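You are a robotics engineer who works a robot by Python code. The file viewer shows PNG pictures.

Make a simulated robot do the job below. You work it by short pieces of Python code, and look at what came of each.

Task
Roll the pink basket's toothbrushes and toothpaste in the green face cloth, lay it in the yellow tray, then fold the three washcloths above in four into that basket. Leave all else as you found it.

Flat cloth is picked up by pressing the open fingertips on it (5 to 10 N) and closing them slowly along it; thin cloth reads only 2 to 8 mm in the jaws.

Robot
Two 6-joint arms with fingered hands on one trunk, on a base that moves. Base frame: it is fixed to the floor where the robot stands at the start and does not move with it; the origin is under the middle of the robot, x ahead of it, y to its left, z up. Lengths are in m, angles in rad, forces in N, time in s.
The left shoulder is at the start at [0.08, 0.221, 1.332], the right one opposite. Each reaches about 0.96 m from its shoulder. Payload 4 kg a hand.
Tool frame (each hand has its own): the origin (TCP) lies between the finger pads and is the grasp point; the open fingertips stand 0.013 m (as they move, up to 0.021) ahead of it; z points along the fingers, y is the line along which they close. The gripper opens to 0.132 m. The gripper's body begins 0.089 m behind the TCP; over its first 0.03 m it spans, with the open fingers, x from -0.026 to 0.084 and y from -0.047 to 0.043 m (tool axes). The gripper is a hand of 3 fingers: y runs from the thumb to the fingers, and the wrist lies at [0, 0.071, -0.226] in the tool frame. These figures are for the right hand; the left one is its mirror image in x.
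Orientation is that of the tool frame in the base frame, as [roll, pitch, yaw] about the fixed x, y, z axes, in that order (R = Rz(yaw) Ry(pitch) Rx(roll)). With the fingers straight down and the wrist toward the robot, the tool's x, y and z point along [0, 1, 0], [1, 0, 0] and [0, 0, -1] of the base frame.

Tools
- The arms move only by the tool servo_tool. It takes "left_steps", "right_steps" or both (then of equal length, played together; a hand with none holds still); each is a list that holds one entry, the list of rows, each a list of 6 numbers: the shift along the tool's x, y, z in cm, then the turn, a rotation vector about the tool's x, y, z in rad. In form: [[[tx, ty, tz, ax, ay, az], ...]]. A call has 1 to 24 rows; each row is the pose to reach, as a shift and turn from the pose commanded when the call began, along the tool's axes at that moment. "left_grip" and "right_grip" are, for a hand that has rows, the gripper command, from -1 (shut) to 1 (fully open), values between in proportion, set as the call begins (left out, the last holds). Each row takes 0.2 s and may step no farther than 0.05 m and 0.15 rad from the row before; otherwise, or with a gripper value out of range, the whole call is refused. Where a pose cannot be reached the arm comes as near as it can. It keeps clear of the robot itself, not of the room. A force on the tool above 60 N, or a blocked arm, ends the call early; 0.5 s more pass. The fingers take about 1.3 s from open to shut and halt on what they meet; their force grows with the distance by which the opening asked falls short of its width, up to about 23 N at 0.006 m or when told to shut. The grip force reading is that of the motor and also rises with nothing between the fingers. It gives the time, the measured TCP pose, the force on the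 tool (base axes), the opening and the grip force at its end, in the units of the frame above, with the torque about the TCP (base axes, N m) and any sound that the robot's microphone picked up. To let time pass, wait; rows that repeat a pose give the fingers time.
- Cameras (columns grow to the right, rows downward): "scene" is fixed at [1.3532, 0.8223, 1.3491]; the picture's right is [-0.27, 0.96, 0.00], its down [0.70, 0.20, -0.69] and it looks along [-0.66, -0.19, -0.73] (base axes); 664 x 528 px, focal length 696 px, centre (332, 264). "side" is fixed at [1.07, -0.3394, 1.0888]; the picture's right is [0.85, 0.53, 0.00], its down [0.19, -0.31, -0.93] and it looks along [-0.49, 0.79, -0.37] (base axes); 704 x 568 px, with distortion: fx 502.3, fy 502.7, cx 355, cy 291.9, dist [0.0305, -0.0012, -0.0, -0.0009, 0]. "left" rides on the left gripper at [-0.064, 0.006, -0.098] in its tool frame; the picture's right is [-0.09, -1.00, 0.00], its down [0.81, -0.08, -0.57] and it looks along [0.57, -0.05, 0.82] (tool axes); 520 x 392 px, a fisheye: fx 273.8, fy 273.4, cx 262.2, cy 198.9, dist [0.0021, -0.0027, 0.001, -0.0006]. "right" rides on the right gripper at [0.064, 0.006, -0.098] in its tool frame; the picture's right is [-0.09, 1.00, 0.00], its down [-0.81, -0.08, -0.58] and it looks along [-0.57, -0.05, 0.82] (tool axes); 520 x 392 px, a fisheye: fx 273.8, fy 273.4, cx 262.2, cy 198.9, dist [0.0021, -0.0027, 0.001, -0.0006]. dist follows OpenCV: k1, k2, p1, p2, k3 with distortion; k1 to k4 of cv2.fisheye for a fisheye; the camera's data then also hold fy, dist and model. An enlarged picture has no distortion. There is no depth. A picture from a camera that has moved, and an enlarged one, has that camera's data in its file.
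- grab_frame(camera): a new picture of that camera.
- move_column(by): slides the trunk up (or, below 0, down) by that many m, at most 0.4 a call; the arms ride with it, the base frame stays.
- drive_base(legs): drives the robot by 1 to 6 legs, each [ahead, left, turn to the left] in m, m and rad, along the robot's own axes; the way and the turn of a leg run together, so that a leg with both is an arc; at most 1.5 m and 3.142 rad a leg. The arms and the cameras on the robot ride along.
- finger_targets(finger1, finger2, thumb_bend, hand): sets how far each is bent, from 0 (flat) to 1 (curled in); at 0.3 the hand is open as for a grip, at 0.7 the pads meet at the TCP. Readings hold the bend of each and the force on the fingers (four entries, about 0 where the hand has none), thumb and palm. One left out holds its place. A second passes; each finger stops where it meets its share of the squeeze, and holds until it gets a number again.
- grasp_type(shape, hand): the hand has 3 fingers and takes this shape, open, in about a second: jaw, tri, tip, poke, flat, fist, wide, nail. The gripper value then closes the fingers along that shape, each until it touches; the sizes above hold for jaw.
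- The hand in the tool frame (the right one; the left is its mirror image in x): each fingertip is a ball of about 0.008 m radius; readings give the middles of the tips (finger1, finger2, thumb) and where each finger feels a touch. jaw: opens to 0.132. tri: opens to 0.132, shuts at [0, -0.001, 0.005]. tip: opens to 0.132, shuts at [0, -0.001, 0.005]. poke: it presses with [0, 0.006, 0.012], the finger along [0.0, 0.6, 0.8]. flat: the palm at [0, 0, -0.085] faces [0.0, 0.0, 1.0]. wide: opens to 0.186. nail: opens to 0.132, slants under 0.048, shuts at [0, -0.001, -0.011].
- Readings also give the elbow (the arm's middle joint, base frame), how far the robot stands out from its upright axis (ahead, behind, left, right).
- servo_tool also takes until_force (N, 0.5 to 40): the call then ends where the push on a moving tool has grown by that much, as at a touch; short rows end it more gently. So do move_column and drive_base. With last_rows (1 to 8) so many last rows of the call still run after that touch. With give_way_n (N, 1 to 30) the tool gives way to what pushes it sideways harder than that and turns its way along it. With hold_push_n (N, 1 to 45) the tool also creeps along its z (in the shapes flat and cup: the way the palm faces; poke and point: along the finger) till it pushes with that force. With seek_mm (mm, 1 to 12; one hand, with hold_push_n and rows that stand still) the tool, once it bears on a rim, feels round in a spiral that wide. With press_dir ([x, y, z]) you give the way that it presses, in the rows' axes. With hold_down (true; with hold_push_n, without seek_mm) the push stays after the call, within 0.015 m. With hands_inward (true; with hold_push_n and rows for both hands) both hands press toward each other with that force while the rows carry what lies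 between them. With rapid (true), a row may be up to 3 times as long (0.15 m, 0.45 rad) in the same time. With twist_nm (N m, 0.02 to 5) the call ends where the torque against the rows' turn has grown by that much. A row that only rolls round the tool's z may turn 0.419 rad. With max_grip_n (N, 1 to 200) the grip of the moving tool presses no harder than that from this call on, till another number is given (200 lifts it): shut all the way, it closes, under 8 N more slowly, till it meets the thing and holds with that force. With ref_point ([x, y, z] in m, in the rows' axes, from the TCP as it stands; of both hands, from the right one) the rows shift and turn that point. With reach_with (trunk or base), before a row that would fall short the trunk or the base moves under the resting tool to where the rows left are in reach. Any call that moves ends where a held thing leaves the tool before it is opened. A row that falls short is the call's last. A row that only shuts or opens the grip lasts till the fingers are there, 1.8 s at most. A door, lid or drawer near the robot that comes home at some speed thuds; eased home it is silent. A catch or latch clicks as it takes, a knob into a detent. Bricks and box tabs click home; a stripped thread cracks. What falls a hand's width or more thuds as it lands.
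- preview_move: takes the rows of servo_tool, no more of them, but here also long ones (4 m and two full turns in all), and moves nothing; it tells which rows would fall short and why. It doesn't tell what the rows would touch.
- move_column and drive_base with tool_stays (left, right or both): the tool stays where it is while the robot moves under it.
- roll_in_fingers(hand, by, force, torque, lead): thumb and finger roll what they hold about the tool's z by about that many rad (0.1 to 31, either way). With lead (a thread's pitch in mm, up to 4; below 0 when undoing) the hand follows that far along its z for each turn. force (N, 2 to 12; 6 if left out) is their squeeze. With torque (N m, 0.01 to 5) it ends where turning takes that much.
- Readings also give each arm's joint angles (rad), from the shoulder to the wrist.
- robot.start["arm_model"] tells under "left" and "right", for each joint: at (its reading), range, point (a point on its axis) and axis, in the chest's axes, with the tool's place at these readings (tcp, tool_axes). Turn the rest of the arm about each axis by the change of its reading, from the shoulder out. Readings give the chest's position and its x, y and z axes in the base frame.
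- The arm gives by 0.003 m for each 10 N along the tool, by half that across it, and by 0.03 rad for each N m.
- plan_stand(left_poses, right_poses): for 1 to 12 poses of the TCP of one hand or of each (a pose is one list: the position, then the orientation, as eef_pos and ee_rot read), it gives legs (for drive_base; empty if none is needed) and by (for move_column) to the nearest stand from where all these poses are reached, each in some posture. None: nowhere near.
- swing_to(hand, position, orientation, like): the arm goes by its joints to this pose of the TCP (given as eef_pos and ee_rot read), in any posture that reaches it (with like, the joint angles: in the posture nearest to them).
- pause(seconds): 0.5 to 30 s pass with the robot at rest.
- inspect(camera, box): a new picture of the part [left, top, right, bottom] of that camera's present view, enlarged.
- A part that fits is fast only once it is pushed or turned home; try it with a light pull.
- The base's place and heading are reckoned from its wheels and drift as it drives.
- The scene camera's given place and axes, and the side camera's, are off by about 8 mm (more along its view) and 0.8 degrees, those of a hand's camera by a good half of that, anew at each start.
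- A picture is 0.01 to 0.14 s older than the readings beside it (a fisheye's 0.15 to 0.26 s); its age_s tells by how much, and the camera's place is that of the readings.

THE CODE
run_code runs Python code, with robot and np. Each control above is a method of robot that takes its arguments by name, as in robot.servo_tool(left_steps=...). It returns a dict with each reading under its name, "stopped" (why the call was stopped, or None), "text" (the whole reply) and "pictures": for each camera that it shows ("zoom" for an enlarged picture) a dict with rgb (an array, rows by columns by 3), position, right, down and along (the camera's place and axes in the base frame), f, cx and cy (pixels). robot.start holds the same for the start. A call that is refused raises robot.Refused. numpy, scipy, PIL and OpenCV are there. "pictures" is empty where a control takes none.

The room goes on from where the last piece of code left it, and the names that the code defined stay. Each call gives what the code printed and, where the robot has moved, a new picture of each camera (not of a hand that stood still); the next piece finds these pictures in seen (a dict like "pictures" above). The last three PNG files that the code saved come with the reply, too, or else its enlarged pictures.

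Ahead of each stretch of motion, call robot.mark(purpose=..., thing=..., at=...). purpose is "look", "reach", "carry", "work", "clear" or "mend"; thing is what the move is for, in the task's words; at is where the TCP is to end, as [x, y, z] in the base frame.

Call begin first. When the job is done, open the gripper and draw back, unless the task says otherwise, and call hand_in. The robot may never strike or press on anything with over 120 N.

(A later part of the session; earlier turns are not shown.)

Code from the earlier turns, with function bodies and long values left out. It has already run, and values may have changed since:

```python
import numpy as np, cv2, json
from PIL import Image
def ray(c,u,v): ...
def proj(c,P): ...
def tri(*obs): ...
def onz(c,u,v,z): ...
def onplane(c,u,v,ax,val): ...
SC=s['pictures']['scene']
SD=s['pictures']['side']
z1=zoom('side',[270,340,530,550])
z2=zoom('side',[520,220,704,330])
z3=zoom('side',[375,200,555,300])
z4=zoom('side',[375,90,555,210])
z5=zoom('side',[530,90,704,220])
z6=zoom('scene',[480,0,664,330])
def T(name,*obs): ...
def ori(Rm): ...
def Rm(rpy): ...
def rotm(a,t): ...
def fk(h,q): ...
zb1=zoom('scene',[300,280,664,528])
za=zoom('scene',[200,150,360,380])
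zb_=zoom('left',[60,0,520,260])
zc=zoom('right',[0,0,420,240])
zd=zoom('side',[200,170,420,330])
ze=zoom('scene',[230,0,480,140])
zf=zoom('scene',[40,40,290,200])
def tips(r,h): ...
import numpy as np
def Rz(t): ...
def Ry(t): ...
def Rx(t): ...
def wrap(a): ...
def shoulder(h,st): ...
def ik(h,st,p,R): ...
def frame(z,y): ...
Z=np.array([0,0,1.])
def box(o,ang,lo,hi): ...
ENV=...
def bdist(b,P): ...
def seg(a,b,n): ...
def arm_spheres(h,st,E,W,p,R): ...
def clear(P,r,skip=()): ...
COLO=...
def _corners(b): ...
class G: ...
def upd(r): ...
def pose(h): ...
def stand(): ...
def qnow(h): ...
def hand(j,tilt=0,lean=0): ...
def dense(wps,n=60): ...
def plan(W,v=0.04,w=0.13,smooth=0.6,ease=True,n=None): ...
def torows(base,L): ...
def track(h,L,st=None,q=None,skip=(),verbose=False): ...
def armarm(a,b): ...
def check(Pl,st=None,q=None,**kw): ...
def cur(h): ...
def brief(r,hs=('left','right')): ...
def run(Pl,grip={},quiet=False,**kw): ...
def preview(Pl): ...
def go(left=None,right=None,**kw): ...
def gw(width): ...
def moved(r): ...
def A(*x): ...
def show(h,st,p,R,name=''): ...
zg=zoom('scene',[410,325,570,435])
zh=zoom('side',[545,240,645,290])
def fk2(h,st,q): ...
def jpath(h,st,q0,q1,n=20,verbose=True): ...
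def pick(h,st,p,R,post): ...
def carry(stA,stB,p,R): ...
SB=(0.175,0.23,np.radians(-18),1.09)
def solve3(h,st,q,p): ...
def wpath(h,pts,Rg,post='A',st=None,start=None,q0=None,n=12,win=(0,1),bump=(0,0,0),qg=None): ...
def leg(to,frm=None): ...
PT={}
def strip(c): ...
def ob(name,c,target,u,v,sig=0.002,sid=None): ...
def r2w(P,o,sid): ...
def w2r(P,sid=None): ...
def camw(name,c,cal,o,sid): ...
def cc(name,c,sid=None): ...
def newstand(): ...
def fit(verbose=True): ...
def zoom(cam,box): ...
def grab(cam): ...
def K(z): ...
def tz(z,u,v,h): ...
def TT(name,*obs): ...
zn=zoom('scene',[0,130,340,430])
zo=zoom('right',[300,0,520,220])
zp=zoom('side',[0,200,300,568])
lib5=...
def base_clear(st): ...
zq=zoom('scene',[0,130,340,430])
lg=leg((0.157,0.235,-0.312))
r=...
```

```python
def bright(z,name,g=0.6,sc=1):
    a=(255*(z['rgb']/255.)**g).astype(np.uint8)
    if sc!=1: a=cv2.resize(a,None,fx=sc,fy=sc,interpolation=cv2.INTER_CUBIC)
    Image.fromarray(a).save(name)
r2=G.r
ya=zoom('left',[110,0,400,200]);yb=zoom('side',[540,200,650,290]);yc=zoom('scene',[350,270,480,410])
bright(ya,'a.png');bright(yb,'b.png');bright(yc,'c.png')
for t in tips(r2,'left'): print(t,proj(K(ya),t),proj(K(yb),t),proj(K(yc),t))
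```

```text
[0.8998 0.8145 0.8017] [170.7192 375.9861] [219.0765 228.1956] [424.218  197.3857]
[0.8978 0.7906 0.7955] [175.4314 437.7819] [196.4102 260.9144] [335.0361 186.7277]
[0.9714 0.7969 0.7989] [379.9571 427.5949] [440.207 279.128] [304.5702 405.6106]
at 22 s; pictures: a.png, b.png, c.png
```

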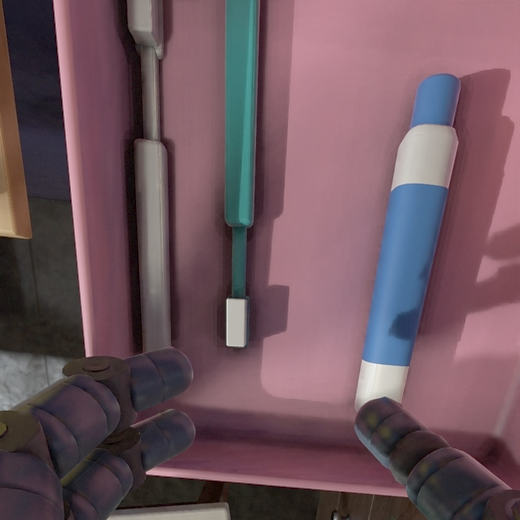

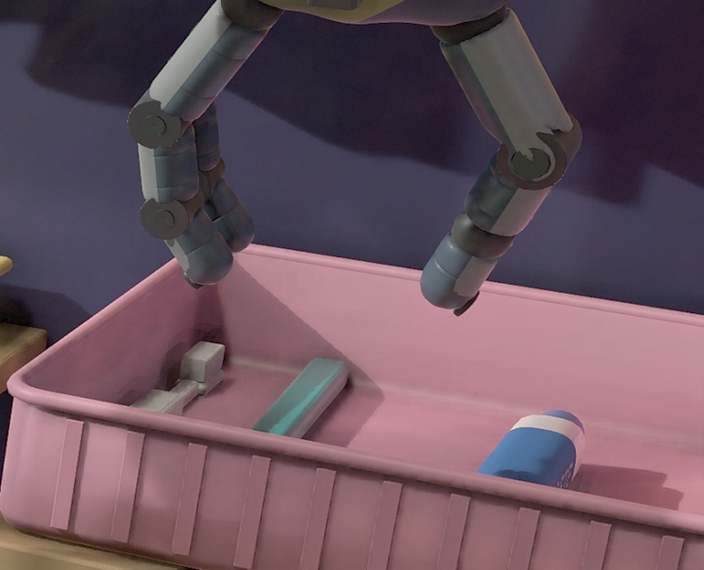

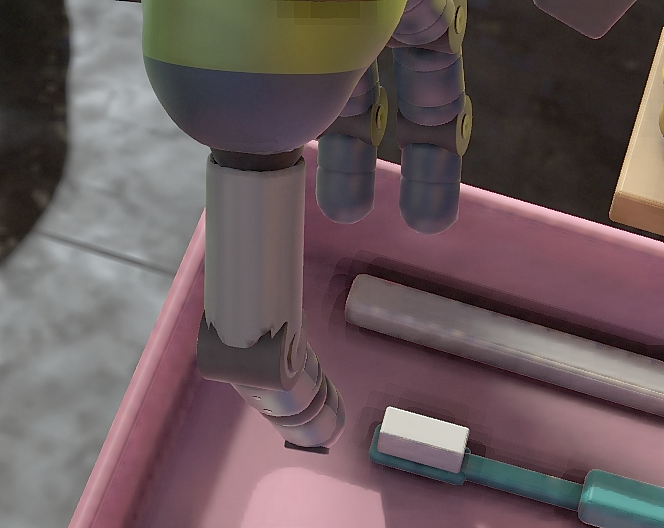

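```python
tl=tips(r2,'left')
for t,uv in zip(tl,((232,230),(209,262),(446,284))): ob('side',yb,t,*uv,0.0015)
for t,uv in zip(tl,((429,206),(346,197),(315,418))): ob('scene',yc,t,*uv,0.0015)
for t,uv in zip(tl,((170,372),(174,432),(380,422))): ob('left',ya,t,*uv,0.0015)
for n,a,b in (('br1',(227,299),(467,427)),('br2',(246,299),(462,454)),('br3',(226,346),(386,407)),('br4',(245,346),(381,433))):
    ob('left',ya,n,*a,0.0007);ob('scene',yc,n,*b,0.0007)
ob('left',ya,'gneck',150,141,0.001);ob('scene',zg,'gneck',447,236,0.001,sid=0);ob('side',yb,'gneck',167,394,0.0015)
R2c=grab('right')
for n,uv in (('gNR',(329,223)),('gFR',(172,274))): ob('right',R2c,n,*uv)
fit();print({k:v for k,v in PT.items() if k[0] in 'bg'})
k=K(ya)
zt=0.710
for n,u,v,h in [('grey handle L',136,150,zt),('grey handle R',165,150,zt),('grey L2',144,340,zt),('grey R2',169,340,zt),('teal L',225,215,zt),('teal R',253,215,zt),('teal L',226,10,zt),('teal R',258,10,zt),
   ('rim outer',58,20,0.748),('rim inner',68,20,0.748),('rim outer',84,340,0.748),('rim inner',92,340,0.748),('tube L',391,190,0.713),('tube R',448,185,0.713),('tube L',362,365,0.713),('tube R',409,365,0.713),('cap',438,78,0.713)]: print(n,onz(k,u,v,h))
TT('rim',(ya,63,20),(yb,180,262))
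```

```text
scene [-0.0053  0.0039  0.0007  0.0048 -0.0018 -0.0004]
side [-0.0121  0.0045 -0.0035  0.0029 -0.0015  0.0017]
left [ 0.0015 -0.0013 -0.0029 -0.0104 -0.0006 -0.0126]
right [ 0.0079 -0.0012 -0.0029  0.002  -0.0041 -0.0051]
off {0: [0.0, 0.0, 0.0], 1: [-0.0005, 0.0006, -0.0002], 2: [-0.0002, 0.004, -0.0036]}
err mm [3.3 1.1 0.1 1.  2.2 0.4 1.  0.7 0.4 0.3 0.3 0.4 0.2 0.2 0.6 1.7 1.7 0.7 0.7 0.  0.  0.4 0.4 4.  4.2 0.6 0.5 0.1 0.3 0.8 0.3 1.1 1.5 0.9 1.3 1.6 2.1 1.3 0.9
 1.8 0.5 0.7 1.8 2.4 1.5 1.8 0.3 1.1 1.1 1.4 0.4 2.1 2.  0.2 0.9 0.7 0.3 0.3 0.3 0.3 0.  0.  0.1 0.1 0.5 1.2 1.2 4.8 0.9]
{'gFL': array([0.8706, 0.538 , 0.5042]), 'gFR': array([0.8927, 0.2347, 0.5052]), 'gNL': array([0.5677, 0.5206, 0.5053]), 'gNR': array([0.5913, 0.2184, 0.5054]), 'br1': array([0.9109, 0.8386, 0.7188]), 'br2': array([0.9208, 0.8387, 0.7197]), 'br3': array([0.9093, 0.8149, 0.7172]), 'br4': array([0.9199, 0.8152, 0.7193]), 'gneck': array([0.8768, 0.9062, 0.715 ])}
grey handle L [0.8665 0.9025 0.71  ]
grey handle R [0.8803 0.9029 0.71  ]
grey L2 [0.8603 0.8152 0.71  ]
grey R2 [0.8744 0.8155 0.71  ]
teal L [0.9079 0.8769 0.71  ]
teal R [0.922  0.8773 0.71  ]
teal L [0.9108 0.9521 0.71  ]
teal R [0.9244 0.9525 0.71  ]
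rim outer [0.8561 0.9265 0.748 ]
rim inner [0.8596 0.9266 0.748 ]
rim outer [0.8461 0.8184 0.748 ]
rim inner [0.8498 0.8184 0.748 ]
tube L [0.9895 0.8887 0.713 ]
tube R [1.017  0.8914 0.713 ]
tube L [0.9845 0.804  0.713 ]
tube R [1.0116 0.8046 0.713 ]
cap [1.0046 0.9309 0.713 ]
rim [0.8677 0.9179 0.7629] 0.0029
at 22 s; pictures: none, as the robot has not moved
```

```python
robot.mark(purpose='reach',thing='teal toothbrush',at=[0.930,0.897,0.716])
Rt=hand(-3,0,12)
Pl=go(left=[(A(0.930,0.855,0.75),hand(-3,0,13)),(A(0.930,0.897,0.73),Rt)],v=0.025);check(Pl,skip=('basket',))
r=run(Pl)
if not r['stopped']:
    r=run(go(left=[(A(0.930,0.897,0.708),Rt)],v=0.004,ease=False,smooth=0),until_force=2.0)
    print(tips(r,'left'),r['left_finger forces'])
```

```text
left 7 rows {'ok': np.True_, 'clear': (0.037, 'wall', 6), 'margin': 0.523, 'jump': 0.11, 'q': array([ 0.9709,  1.1952,  0.    ,  0.598 ,  0.3376, -1.1476,  2.3137])}
 arm-arm 0.301
  left miss [-0.0003 -0.0013 -0.0009] 0.006
t 24.0 stopped: None chest [0.1587, 0.2343, 1.0137]
  left [0.9297, 0.8957, 0.7291] F [0.8, 1.1, 0.6] w 0.055 g 0.1 q [0.977, 1.189, 0.0, 0.62, 0.337, -1.164, 2.318]
  | left joints allow a turn about the tool's z of: [0.175, -0.524]
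  | stops so far: 1
  left miss [-0.0005 -0.0004  0.0129] 0.004
t 25.4 stopped: stopped in row 4 (left hand): the force on the tool changed by as much as was asked; the commanded pose now lies on the row's line, as far along as the tool got chest [0.1588, 0.2342, 1.0137]
  left [0.9295, 0.8966, 0.7209] F [0.2, 0.1, -0.1] w 0.0551 g 0.1 q [0.977, 1.187, 0.0, 0.6, 0.339, -1.143, 2.311]
  | left joints allow a turn about the tool's z of: [0.175, -0.524]
  | stops so far: 1
  | stopped in row 4 (left hand): the force on the tool changed by as much as was asked; the commanded pose now lies on the row's line, as far along as the tool got
[[0.8943 0.9117 0.7184]
 [0.8931 0.8874 0.7139]
 [0.9663 0.8962 0.7162]] [0.0, 0.0, 0.0, 0.1, 0.0, 0.0]
at 25 s; pictures: scene, left, side
```

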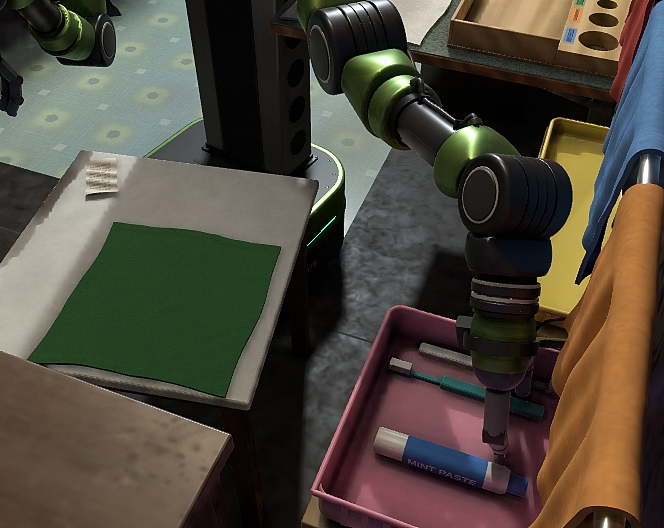

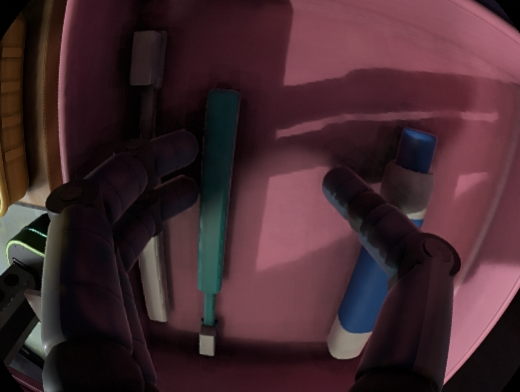

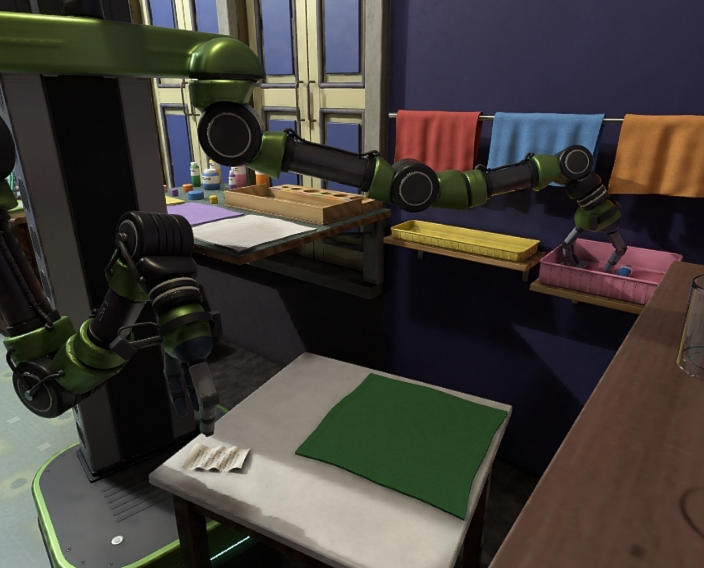

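```python
r3=G.r
ya2=zoom('left',[90,10,400,370]);yb2=zoom('side',[540,210,650,300]);yc2=zoom('scene',[370,310,570,490])
bright(ya2,'a.png',0.55);bright(yb2,'b.png');bright(yc2,'c.png')
```

```text
at 25 s; pictures: a.png, b.png, c.png
```

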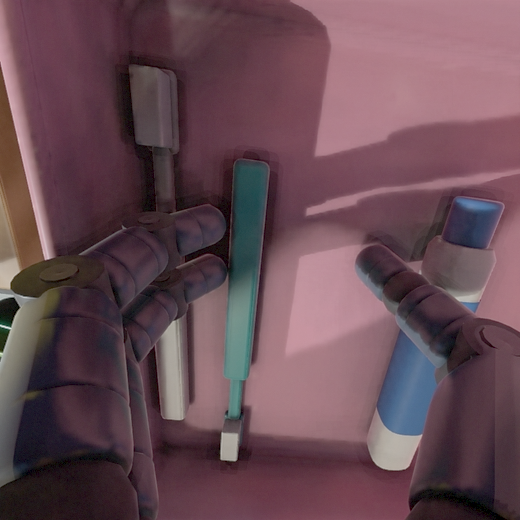

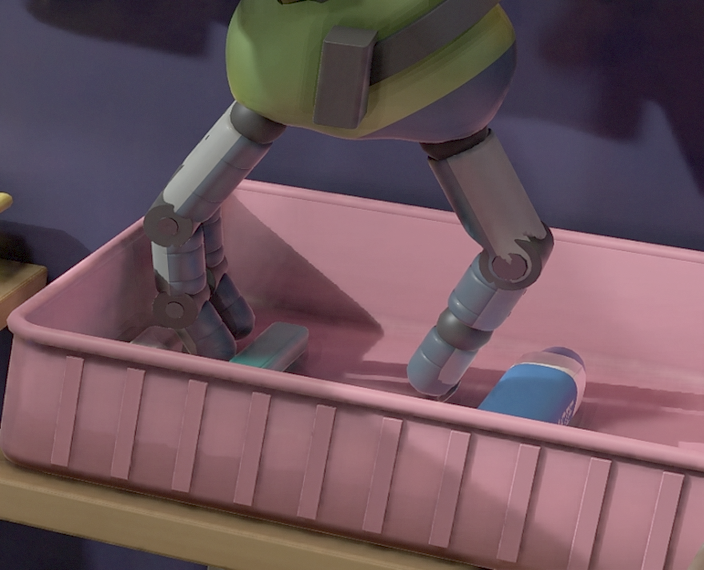

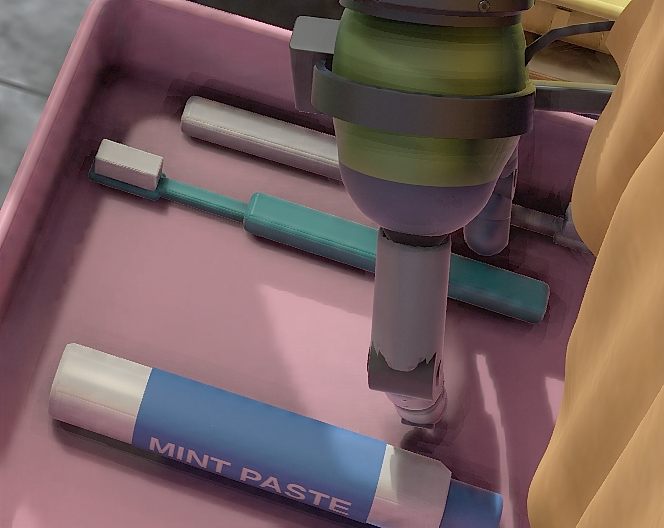

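```python
TT('rear-left top',(ya2,236,161),(yc2,547,283),(yb2,277,324))
TT('rear-right top',(ya2,267,164),(yc2,540,308),(yb2,304,328))
TT('front-left top',(ya2,227,378),(yc2,258,194))
TT('bristle',(ya2,221,460),(yc2,104,140));TT('bristle',(ya2,238,433),(yc2,158,178))
TT('tube cap end',(ya2,480,203),(yc2,502,512),(yb2,567,358))
print(tips(G.r,'left'))
for t in tips(G.r,'left'): print(proj(K(ya2),t),proj(K(yb2),t),proj(K(yc2),t))
```

```text
rear-left top [0.9077 0.9347 0.7148] 0.0018
rear-right top [0.9185 0.9337 0.7148] 0.0005
front-left top [0.8997 0.8289 0.7179] 0.0011
bristle [0.8945 0.7694 0.7218] 0.001
bristle [0.9052 0.7922 0.7212] 0.0012
tube cap end [1.0049 0.9251 0.7209] 0.0027
[[0.8943 0.9117 0.7184]
 [0.8931 0.8874 0.7139]
 [0.9663 0.8962 0.7162]]
[207.1222 218.938 ] [225.774  323.3368] [485.6839 230.8812]
[211.0032 270.1406] [208.2017 351.3309] [416.7088 219.5516]
[374.3763 260.9689] [428.7381 373.2809] [418.8814 395.9152]
at 25 s; pictures: none, as the robot has not moved
```

```python
def hold(hs,n=1,grip={},**kw):
    if isinstance(hs,str): hs=[hs]
    return run({h:[cur(h)]*n for h in hs},grip=grip,**kw)
G.cmd={}
r=hold('left',1,grip={'left':-1},max_grip_n=14)
print(r['left_finger forces'],r['left_fingertips'])
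if 0.008<r['left_width']<0.02:
    robot.mark(purpose='carry',thing='teal toothbrush',at=[0.775,0.39,0.53])
    p,R=cur('left')
    Pl=go(left=[(p+A(0,-0.002,0.03),R),(p+A(0,-0.004,0.07),R),(p+A(-0.005,-0.06,0.095),R),(A(0.92,0.74,0.83),hand(-8,0,12))],v=0.025);check(Pl,skip=('basket',))
    r=run(Pl)
```

```text
left miss [ 0.     -0.0014  0.0006] 0.001
t 27.6 stopped: None chest [0.1587, 0.2342, 1.0137]
  left [0.9295, 0.8952, 0.7215] F [-0.6, -0.5, 1.1] w 0.009 g 6.6 q [0.976, 1.182, 0.0, 0.611, 0.339, -1.147, 2.313]
  | left joints allow a turn about the tool's z of: [0.175, -0.524]
  | stops so far: 1
[1.9, 2.6, 0.0, 0.0, 4.6, 0.0] [[-0.0127, 0.012, 0.0046], [0.0117, 0.0147, 0.0048], [0.0006, -0.0121, 0.0042]]
left 11 rows {'ok': np.True_, 'clear': (0.024, 'rail', 2), 'margin': 0.373, 'jump': 0.12, 'q': array([ 0.789 ,  1.0013,  0.    ,  1.3236,  0.2479, -1.6342,  2.5496])}
 arm-arm 0.297
  left miss [ 0.0056  0.0951 -0.0172] 0.085
t 29.6 stopped: stopped in row 8 (left hand): the held thing left the tool; the commanded pose is now the measured one chest [0.1598, 0.235, 1.0148]
  left [0.9256, 0.8351, 0.8128] F [0.4, -0.2, 0.1] w 0.0023 g 14.2 q [0.909, 1.119, 0.0, 1.021, 0.271, -1.459, 2.475]
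  | left joints allow a turn about the tool's z of: [0.873, -0.524]
  | stops so far: 1
  | stopped in row 8 (left hand): the held thing left the tool; the commanded pose is now the measured one
at 30 s; pictures: scene, left, side
```

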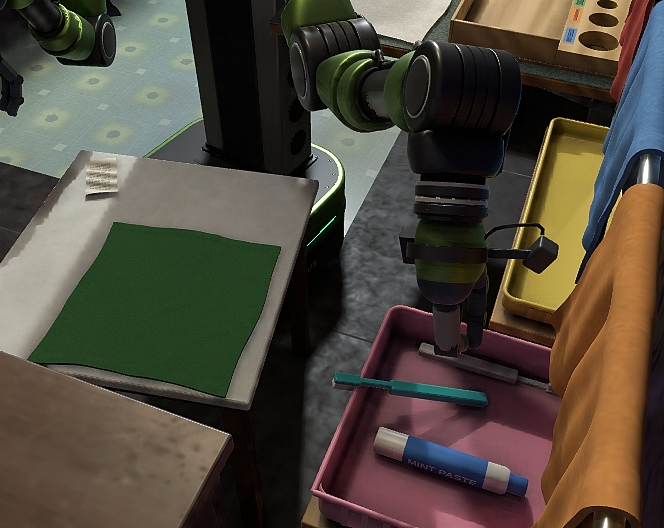

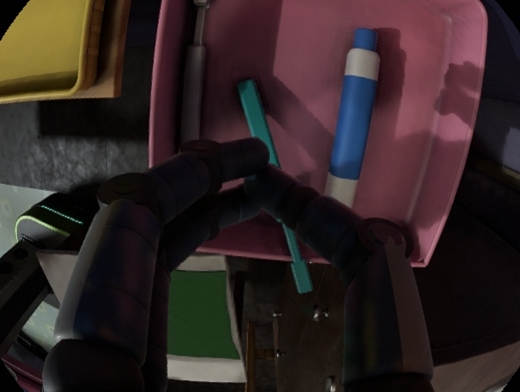

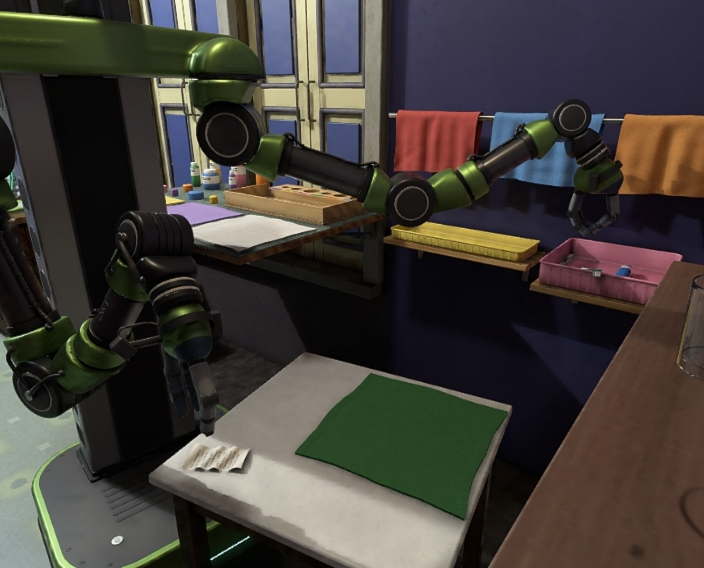

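```python
ya3=zoom('left',[180,50,380,310]);yb3=zoom('side',[555,240,635,300]);yc3=zoom('scene',[320,330,500,450])
bright(ya3,'a.png',0.55);bright(yb3,'b.png');bright(yc3,'c.png')
```

```text
at 31 s; pictures: a.png, b.png, c.png
```

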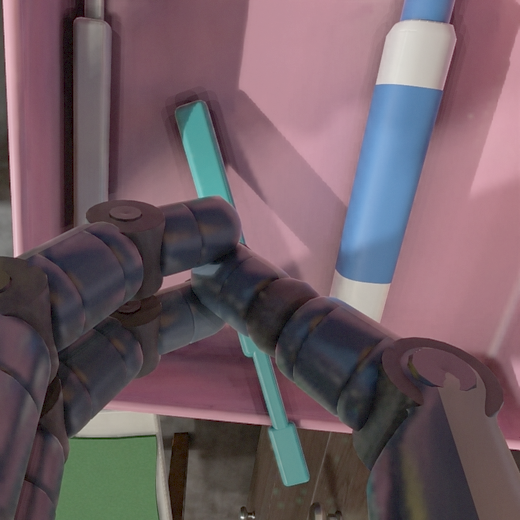

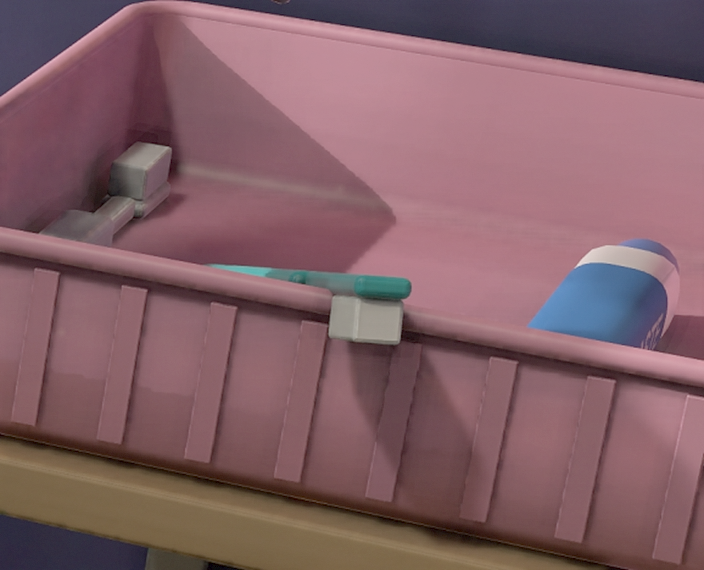

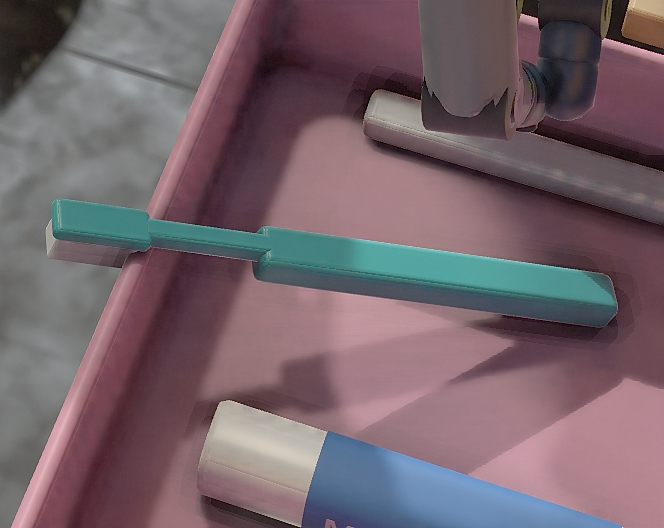

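```python
h1=TT('head front L',(ya3,287,485),(yc3,57,201),(yb3,359,279));h2=TT('head front R',(ya3,308,481),(yc3,56,234),(yb3,408,281))
e1=TT('rear L',(ya3,177,108),(yc3,610,273));e2=TT('rear R',(ya3,204,101),(yc3,616,306))
f1=TT('handle front L',(ya3,245,354),(yc3,264,229))
hf=(h1+h2)/2;er=(e1+e2)/2;d=er-hf;print(hf,er,np.linalg.norm(d),np.degrees(np.arctan2(d[1],d[0])),np.degrees(np.arcsin(d[2]/np.linalg.norm(d))))
print(np.linalg.norm(e1-e2),np.linalg.norm(f1-e1))
TT('rim at head',(ya3,255,417),(yc3,163,190))
```

```text
head front L [0.961  0.7216 0.7653] 0.0017
head front R [0.9706 0.7243 0.7654] 0.0014
rear L [0.9076 0.8738 0.7153] 0.0006
rear R [0.9187 0.8769 0.716 ] 0.0005
handle front L [0.9411 0.7766 0.747 ] 0.001
[0.9658 0.7229 0.7653] [0.9132 0.8754 0.7156] 0.1687503005331286 109.05541778179592 -17.12879079385131
0.01155631431691865 0.10753212791296979
rim at head [0.9456 0.7496 0.7581] 0.0011
at 31 s; pictures: none, as the robot has not moved
```

```python
robot.mark(purpose='mend',thing='teal toothbrush',at=[0.9355,0.811,0.7345])
Rt=hand(12,0,-4)
Pl=go(left=[(A(0.934,0.815,0.775),hand(10,0,-2)),(A(0.9355,0.811,0.7345),Rt)],v=0.015,w=0.08);res=check(Pl,skip=('basket',))
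if res['left']['ok']:
    r=run(Pl,grip={'left':gw(0.04)},max_grip_n=200)
    ya4=zoom('left',[170,90,370,290]);yc4=zoom('scene',[320,320,500,450]);yb4=zoom('side',[545,220,635,300])
    bright(ya4,'a.png',0.55);bright(yb4,'b.png');bright(yc4,'c.png')
```

```text
left 9 rows {'ok': np.True_, 'clear': (0.062, 'rail', 4), 'margin': 0.219, 'jump': 0.06, 'q': array([ 0.9163,  1.0872,  0.    ,  0.8427,  0.3157, -1.3   ,  2.783 ])}
 arm-arm 0.302
  left miss [-0.0014 -0.0016  0.    ] 0.003
t 33.3 stopped: None chest [0.1599, 0.2345, 1.0148]
  left [0.9341, 0.8094, 0.7345] F [0.4, -0.3, 0.7] w 0.0406 g 0.0 q [0.925, 1.091, 0.0, 0.85, 0.318, -1.311, 2.784]
  | left joints allow a turn about the tool's z of: [0.698, -0.175]
  | stops so far: 1
at 33 s; pictures: scene, left, side, a.png, b.png, c.png
```

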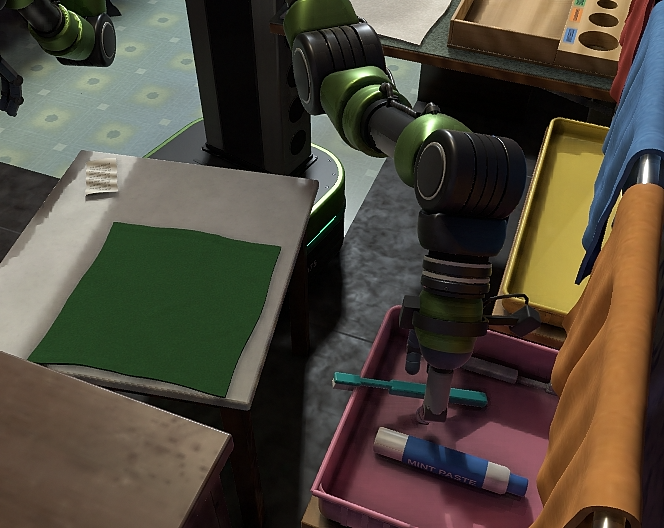

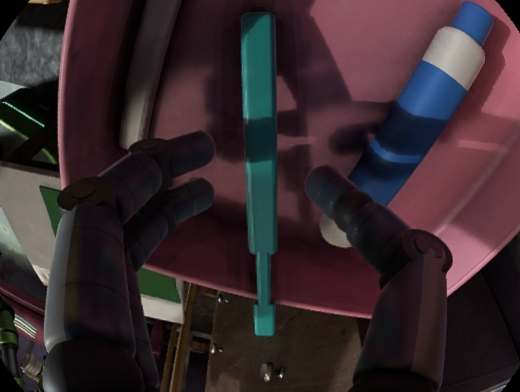

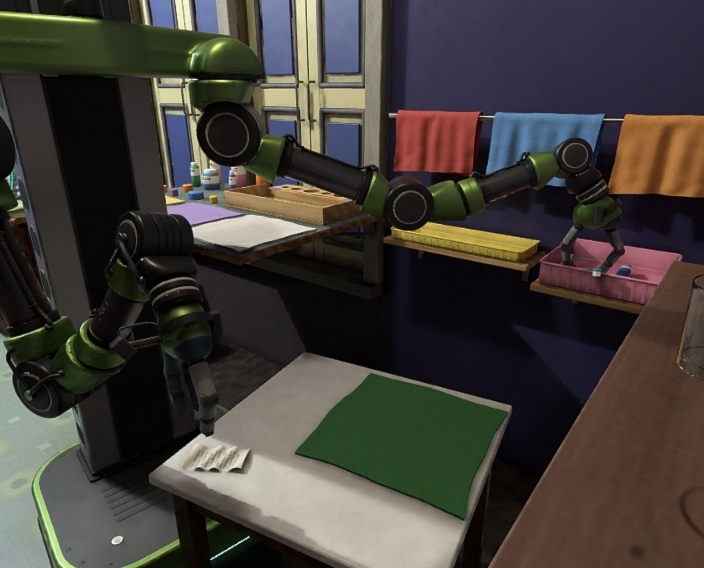

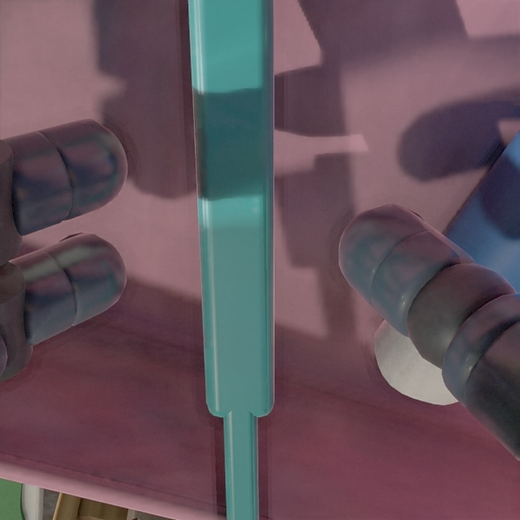

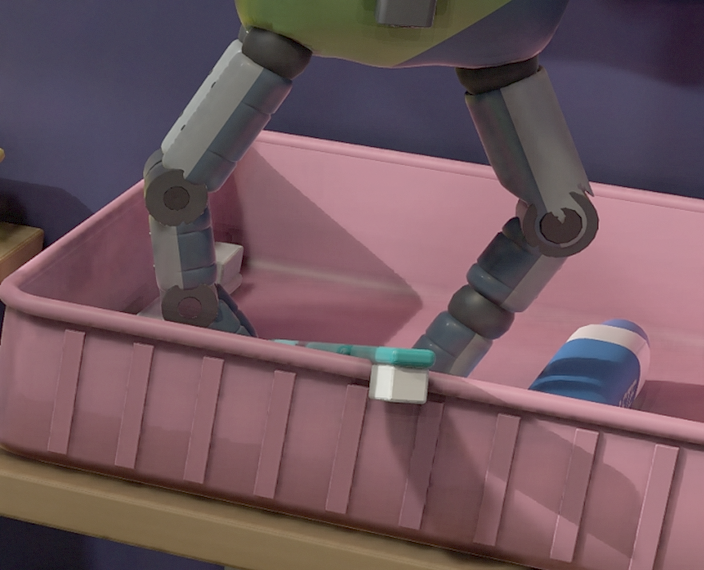

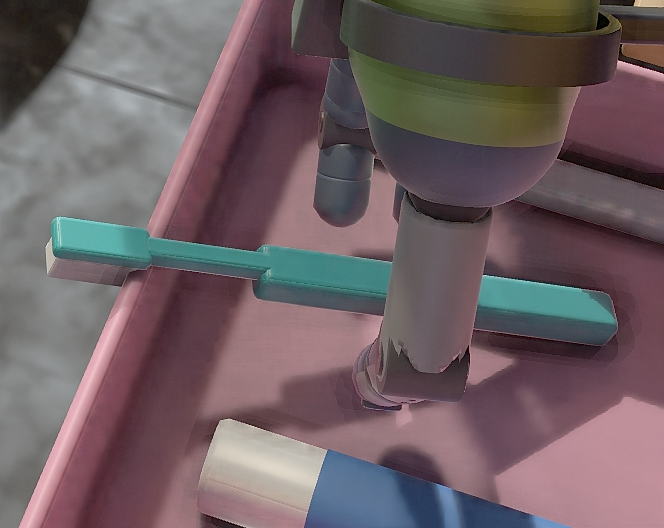

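```python
p,R=pose('left')
a=TT('front L',(ya4,210,413),(yc4,264,246));b=TT('front R',(ya4,272,411),(yc4,262,272))
f2=TT('finger2',(ya4,96,268),(yc4,342,199))
print('tool',R.T@((a+b)/2-p),R.T@(er-p),R.T@(f2-p),G.r['left_fingertips'])
a_=R.T@((a+b)/2-p);e_=R.T@(er-p)
for x in(-0.012,0,0.012): print(x,a_+(e_-a_)*(x-a_[0])/(e_[0]-a_[0]))
```

```text
front L [0.9403 0.777  0.7459] 0.0005
front R [0.951  0.7798 0.7463] 0.0016
finger2 [0.9103 0.7947 0.7325] 0.0005
tool [ 0.0335 -0.0048 -0.0092] [-0.07    0.0067  0.0139] [0.0092 0.0264 0.0027] [[-0.0116, 0.0271, 0.005], [0.012, 0.0276, 0.0047], [0.0, -0.0286, 0.0037]]
-0.012 [-0.012   0.0003  0.0009]
0 [ 0.     -0.0011 -0.0017]
0.012 [ 0.012  -0.0024 -0.0044]
at 33 s; pictures: none, as the robot has not moved
```

```python
r=hold('left',3,grip={'left':-1},max_grip_n=16)
print(r['left_finger forces'],r['left_fingertips'])
if r['left_grip_force']<12 and r['left_width']>0.008: r=hold('left',2);print(r['left_finger forces'],r['left_fingertips'])
if r['left_width']>0.0095:
    p,R=cur('left')
    robot.mark(purpose='carry',thing='teal toothbrush',at=[0.775,0.39,0.53])
    r=run(go(left=[(p+A(0,0.004,0.045),hand(8,0,2))],v=0.015));print(r['left_finger forces'],r['left_fingertips'])
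ya4=zoom('left',[170,90,370,290]);yb4=zoom('side',[545,200,635,280]);bright(ya4,'a.png',0.55);bright(yb4,'b.png')
```

```text
left miss [-0.0011 -0.0013  0.0004] 0.002
t 35.5 stopped: None chest [0.1599, 0.2345, 1.0148]
  left [0.9344, 0.8097, 0.7349] F [0.0, 0.1, 0.2] w 0.0116 g 16.1 q [0.925, 1.093, 0.0, 0.848, 0.319, -1.311, 2.782]
  | left joints allow a turn about the tool's z of: [0.698, -0.175]
  | stops so far: 1
[4.3, 5.1, 0.0, 0.1, 9.2, 0.0] [[-0.0123, 0.0122, 0.0053], [0.0126, 0.0103, 0.0047], [0.0, -0.0152, 0.0024]]
  left miss [ 0.0002 -0.0002  0.0016] 0.003
t 36.9 stopped: None chest [0.1597, 0.2345, 1.0151]
  left [0.9357, 0.8148, 0.7811] F [0.9, 0.1, 0.7] w 0.0117 g 16.1 q [0.904, 1.133, 0.0, 0.904, 0.267, -1.386, 2.716]
  | left joints allow a turn about the tool's z of: [0.698, -0.175]
  | stops so far: 1
[6.9, 7.6, 0.0, 0.0, 14.4, 0.0] [[-0.0123, 0.0122, 0.0053], [0.0126, 0.0103, 0.0047], [0.0, -0.0152, 0.0024]]
at 37 s; pictures: scene, left, side, a.png, b.png
```

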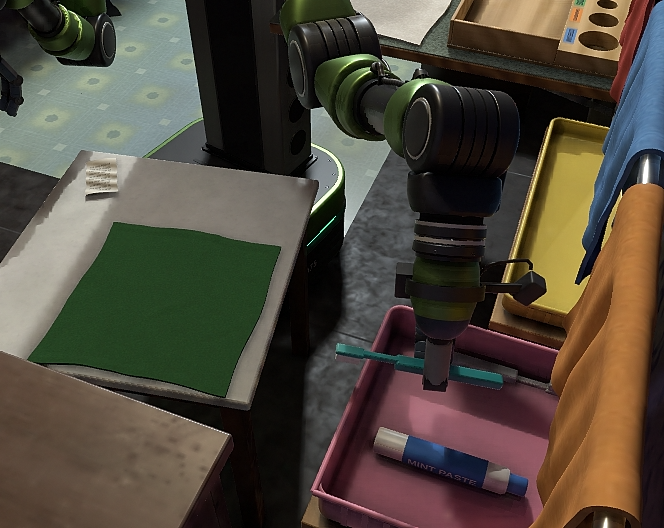

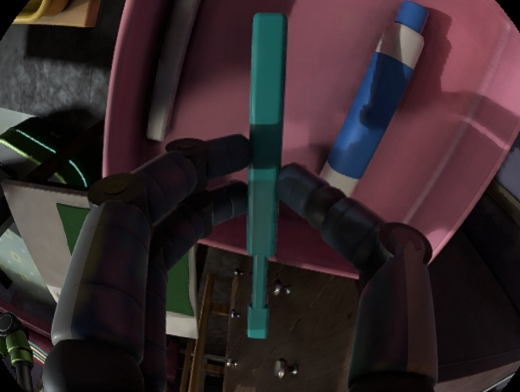

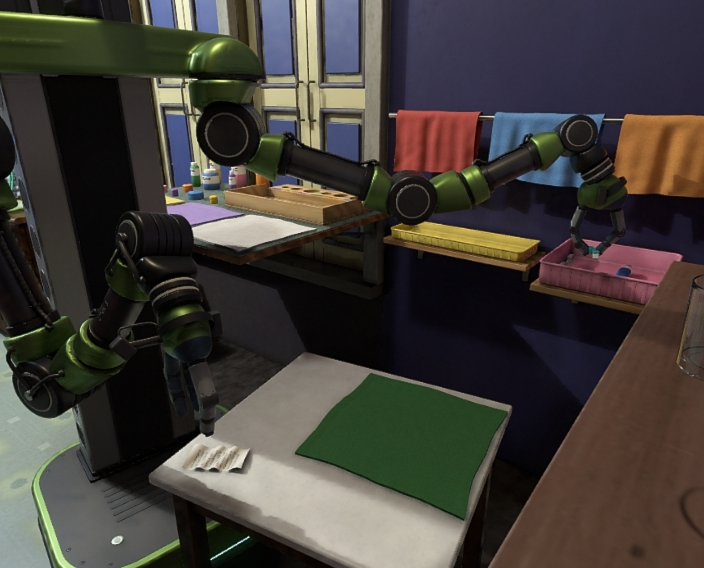

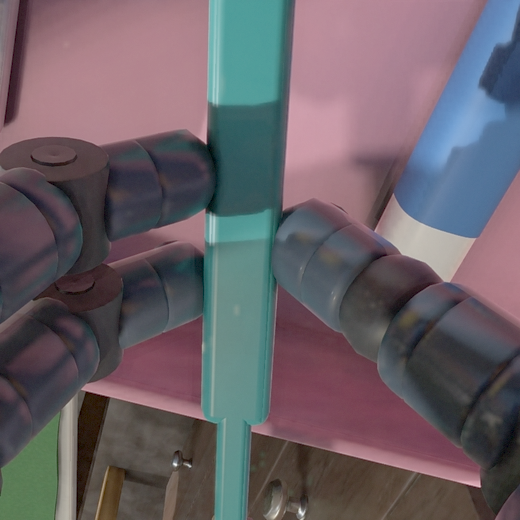

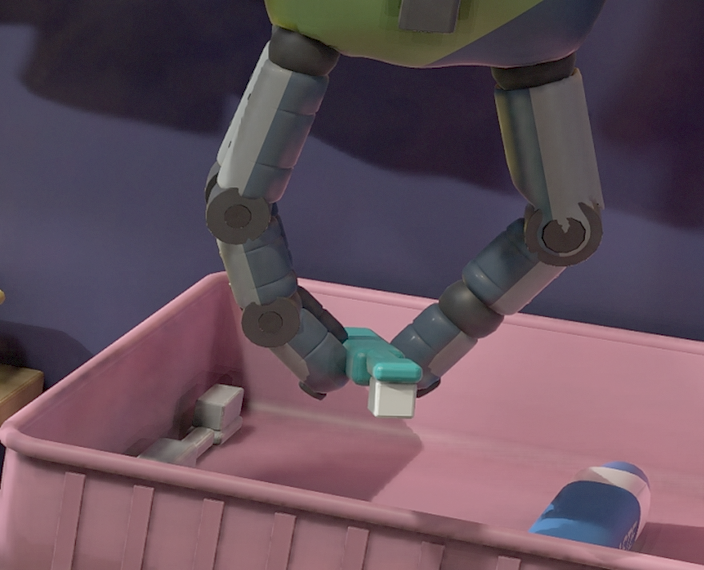

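```python
CA=np.radians(3.8);CX=A(np.cos(CA),np.sin(CA),0);CY=A(-np.sin(CA),np.cos(CA),0)
FE=w2r((PT['gFL']+PT['gFR'])/2);FE[2]=0;print(FE)
def cl(d,y,z): return FE-CX*d+CY*y+Z*z
st=stand();stH=st[:3]+(1.24,)
pm,Rmid=A(0.83,0.55,0.72),hand(-75,0,22)
pt=cl(0.118,-0.015,0.524);Rp=hand(183.8,-12,12.6)
Pl=go(left=[(A(0.925,0.76,0.80),hand(-2,0,8)),(A(0.88,0.63,0.785),hand(-40,0,18)),(pm,Rmid)],v=0.035);res=check(Pl,skip=())
for zs in(1.1,1.17,1.24): show('left',st[:3]+(zs,),pm,Rmid)
qm=pick('left',stH,pm,Rmid,'A')
W2=wpath('left',[A(0.785,0.41,0.60),pt+A(0,0,0.03)],Rp,st=stH,start=(pm,Rmid),q0=qm)
P2=plan({'left':[(pm,Rmid)]+W2});check(P2,st=stH,q={'left':qm})
show('left',stH,pt,Rp)
```

```text
[0.8812 0.385  0.    ]
left 14 rows {'ok': np.True_, 'clear': (0.075, 'desk', 13), 'margin': 0.032, 'jump': 0.16, 'q': array([ 0.6976,  0.4763,  0.    ,  1.9347,  0.8245, -1.9752,  1.8122])}
 arm-arm 0.285
 d=0.493 
    [ 0.6976  0.344   0.      1.8501  0.7714 -1.8235  1.6483] 0.18 0.082 desk
    [ 0.6976  0.344   0.      1.8501 -2.3702  1.8235 -1.4933] 0.18 0.082 desk
 d=0.521 
    [ 0.6976  0.2682  0.      1.739   0.7472 -1.6876  1.5175] 0.32 0.068 desk
    [ 0.6976  0.2682  0.      1.739  -2.3944  1.6876 -1.6241] 0.32 0.068 desk
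 d=0.557 
    [ 0.6976  0.2255  0.      1.5889  0.7412 -1.5456  1.3868] 0.46 0.092 desk
    [ 0.6976  0.2255  0.      1.5889 -2.4004  1.5456 -1.7548] 0.46 0.092 desk
left 16 rows {'ok': np.True_, 'clear': (0.073, 'desk', 6), 'margin': 0.184, 'jump': 0.09, 'q': array([ 0.2957,  0.3246,  0.    ,  1.0203,  0.2386, -1.823 ,  0.0266])}
 d=0.684 
    [ 0.2957  0.3707  0.      0.8559  0.2331 -1.708  -0.0015] 0.3 0.088 table
at 37 s; pictures: none, as the robot has not moved
```

```python
pm,Rmid=A(0.845,0.55,0.71),hand(-72,0,27)
def to_table(pt,Rp,first,rise=1.24):
    Pl=go(left=first+[(pm,Rmid)],v=0.035);res=check(Pl)
    assert res['left']['ok'] and res['left']['clear'][0]>0.02
    r=run(Pl)
    if r['stopped']: return r
    r=moved(robot.move_column(by=rise-stand()[3],tool_stays='left'))
    if r['stopped']: return r
    Pl=go(left=wpath('left',[A(0.79,0.41,0.60),pt+A(0,0,0.025)],Rp));res=check(Pl)
    assert res['left']['ok'] and res['left']['clear'][0]>0.02
    return run(Pl)
r=to_table(pt,Rp,[(A(0.925,0.76,0.80),hand(-2,0,8)),(A(0.885,0.63,0.78),hand(-38,0,20))])
```

```text
left 13 rows {'ok': np.True_, 'clear': (0.066, 'desk', 12), 'margin': 0.155, 'jump': 0.17, 'q': array([ 0.6792,  0.4279,  0.    ,  1.95  ,  0.761 , -1.8525,  1.7618])}
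 arm-arm 0.283
  left miss [-0.0009  0.001   0.0021] 0.004
t 39.9 stopped: None chest [0.1593, 0.2334, 1.0137]
  left [0.8441, 0.551, 0.7121] F [-0.1, -0.5, -0.5] w 0.0118 g 16.0 q [0.689, 0.433, 0.0, 1.957, 0.764, -1.862, 1.761]
  | left joints allow a turn about the tool's z of: [0.175, -1.396]
  | stops so far: 1
t 43.7 stopped: None chest [0.1588, 0.2343, 1.2404]
  left [0.8438, 0.5502, 0.7103] F [-0.6, 0.5, -0.4] w 0.0113 g 15.6 q [0.689, 0.201, 0.0, 1.574, 0.737, -1.408, 1.346]
  right [0.5847, 0.0363, 0.9142] F [0.6, -0.2, -0.9] w 0.0493 g 0.0 q [-0.524, 0.195, 0.0, 2.318, -0.417, -1.798, -2.8]
  | stops so far: 1
[0.1569, 0.2339, -0.308]
left 16 rows {'ok': np.True_, 'clear': (0.067, 'desk', 6), 'margin': 0.205, 'jump': 0.1, 'q': array([ 0.2962,  0.3345,  0.    ,  0.9888,  0.2371, -1.8021,  0.021 ])}
 arm-arm 0.26
  left miss [ 0.0011 -0.0005  0.0017] 0.003
t 48.0 stopped: None chest [0.159, 0.2339, 1.2404]
  left [0.7656, 0.3617, 0.5507] F [0.3, -0.8, 0.1] w 0.0122 g 15.9 q [0.305, 0.328, 0.0, 1.009, 0.239, -1.808, 0.021]
  | left joints allow a turn about the tool's z of: [2.967, -2.793]
  | stops so far: 1
at 48 s; pictures: scene, right, left, side
```

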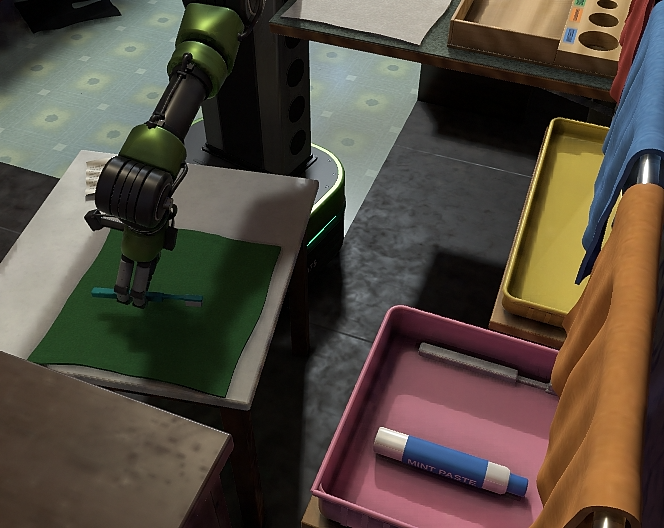

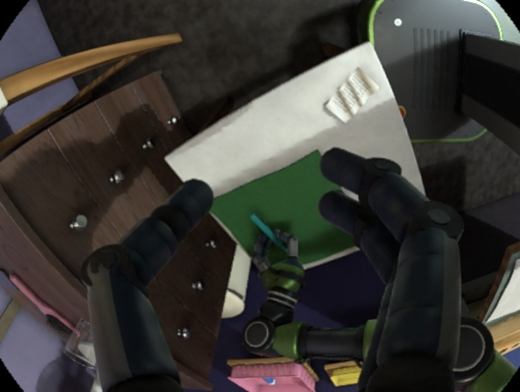

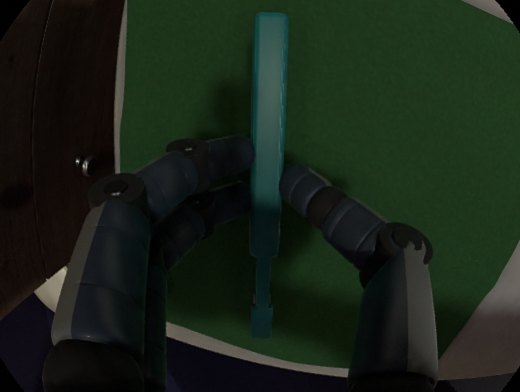

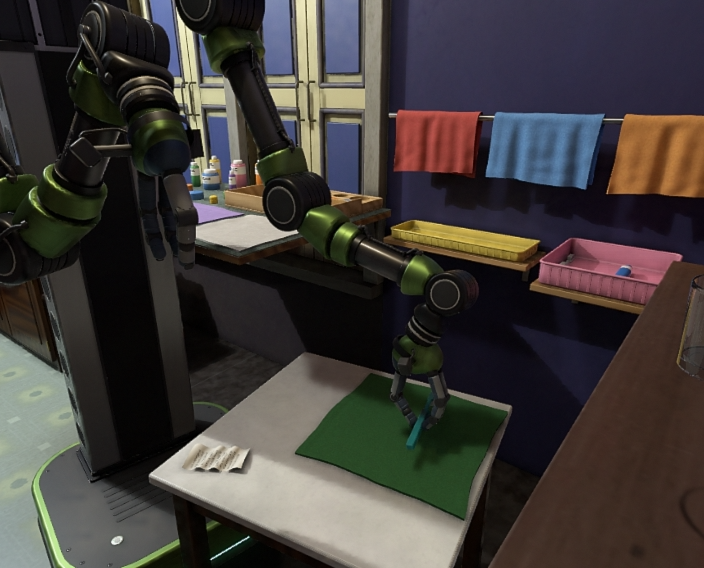

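```python
sc=grab('scene');sd=grab('side');lc=grab('left')
a=TT('rear',(sc,92,290),(sd,410,442),(lc,271,14));b=TT('head',(sc,202,297),(lc,262,336))
d=b-a;yaw=np.degrees(np.arctan2(d[1],d[0]));print(yaw,np.degrees(np.arcsin(d[2]/np.linalg.norm(d))),(a+b)/2)
dy=float(np.clip(93.8-yaw,-8,8));Rp=hand(183.8+dy,-12,12.6)
pt=cl(0.118,-0.015,0.524)
r=run(go(left=[(pt+A(0,0,0.004),Rp),(pt+A(0,0,-0.012),Rp)],v=0.005,w=0.03,ease=False,smooth=0),until_force=2.0)
print(tips(r,'left'))
```

```text
rear [0.7765 0.2903 0.5534] 0.0022
head [0.7432 0.4545 0.5507] 0.0003
101.44111321652655 -0.9457758394162107 [0.7598 0.3724 0.5521]
  left miss [0.0015 0.0008 0.0069] 0.004
t 50.2 stopped: stopped in row 8 (left hand): the force on the tool changed by as much as was asked; the commanded pose now lies on the row's line, as far along as the tool got chest [0.1588, 0.2332, 1.2416]
  left [0.766, 0.363, 0.5189] F [-0.7, -0.5, 0.6] w 0.0123 g 15.9 q [0.3, 0.412, 0.0, 0.782, 0.169, -1.695, -0.127]
  | left joints allow a turn about the tool's z of: [2.793, -2.967]
  | stops so far: 1
  | stopped in row 8 (left hand): the force on the tool changed by as much as was asked; the commanded pose now lies on the row's line, as far along as the tool got
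[[0.7785 0.3501 0.5189]
 [0.7773 0.3737 0.5135]
 [0.7528 0.3626 0.513 ]]
at 50 s; pictures: scene, left, side
```

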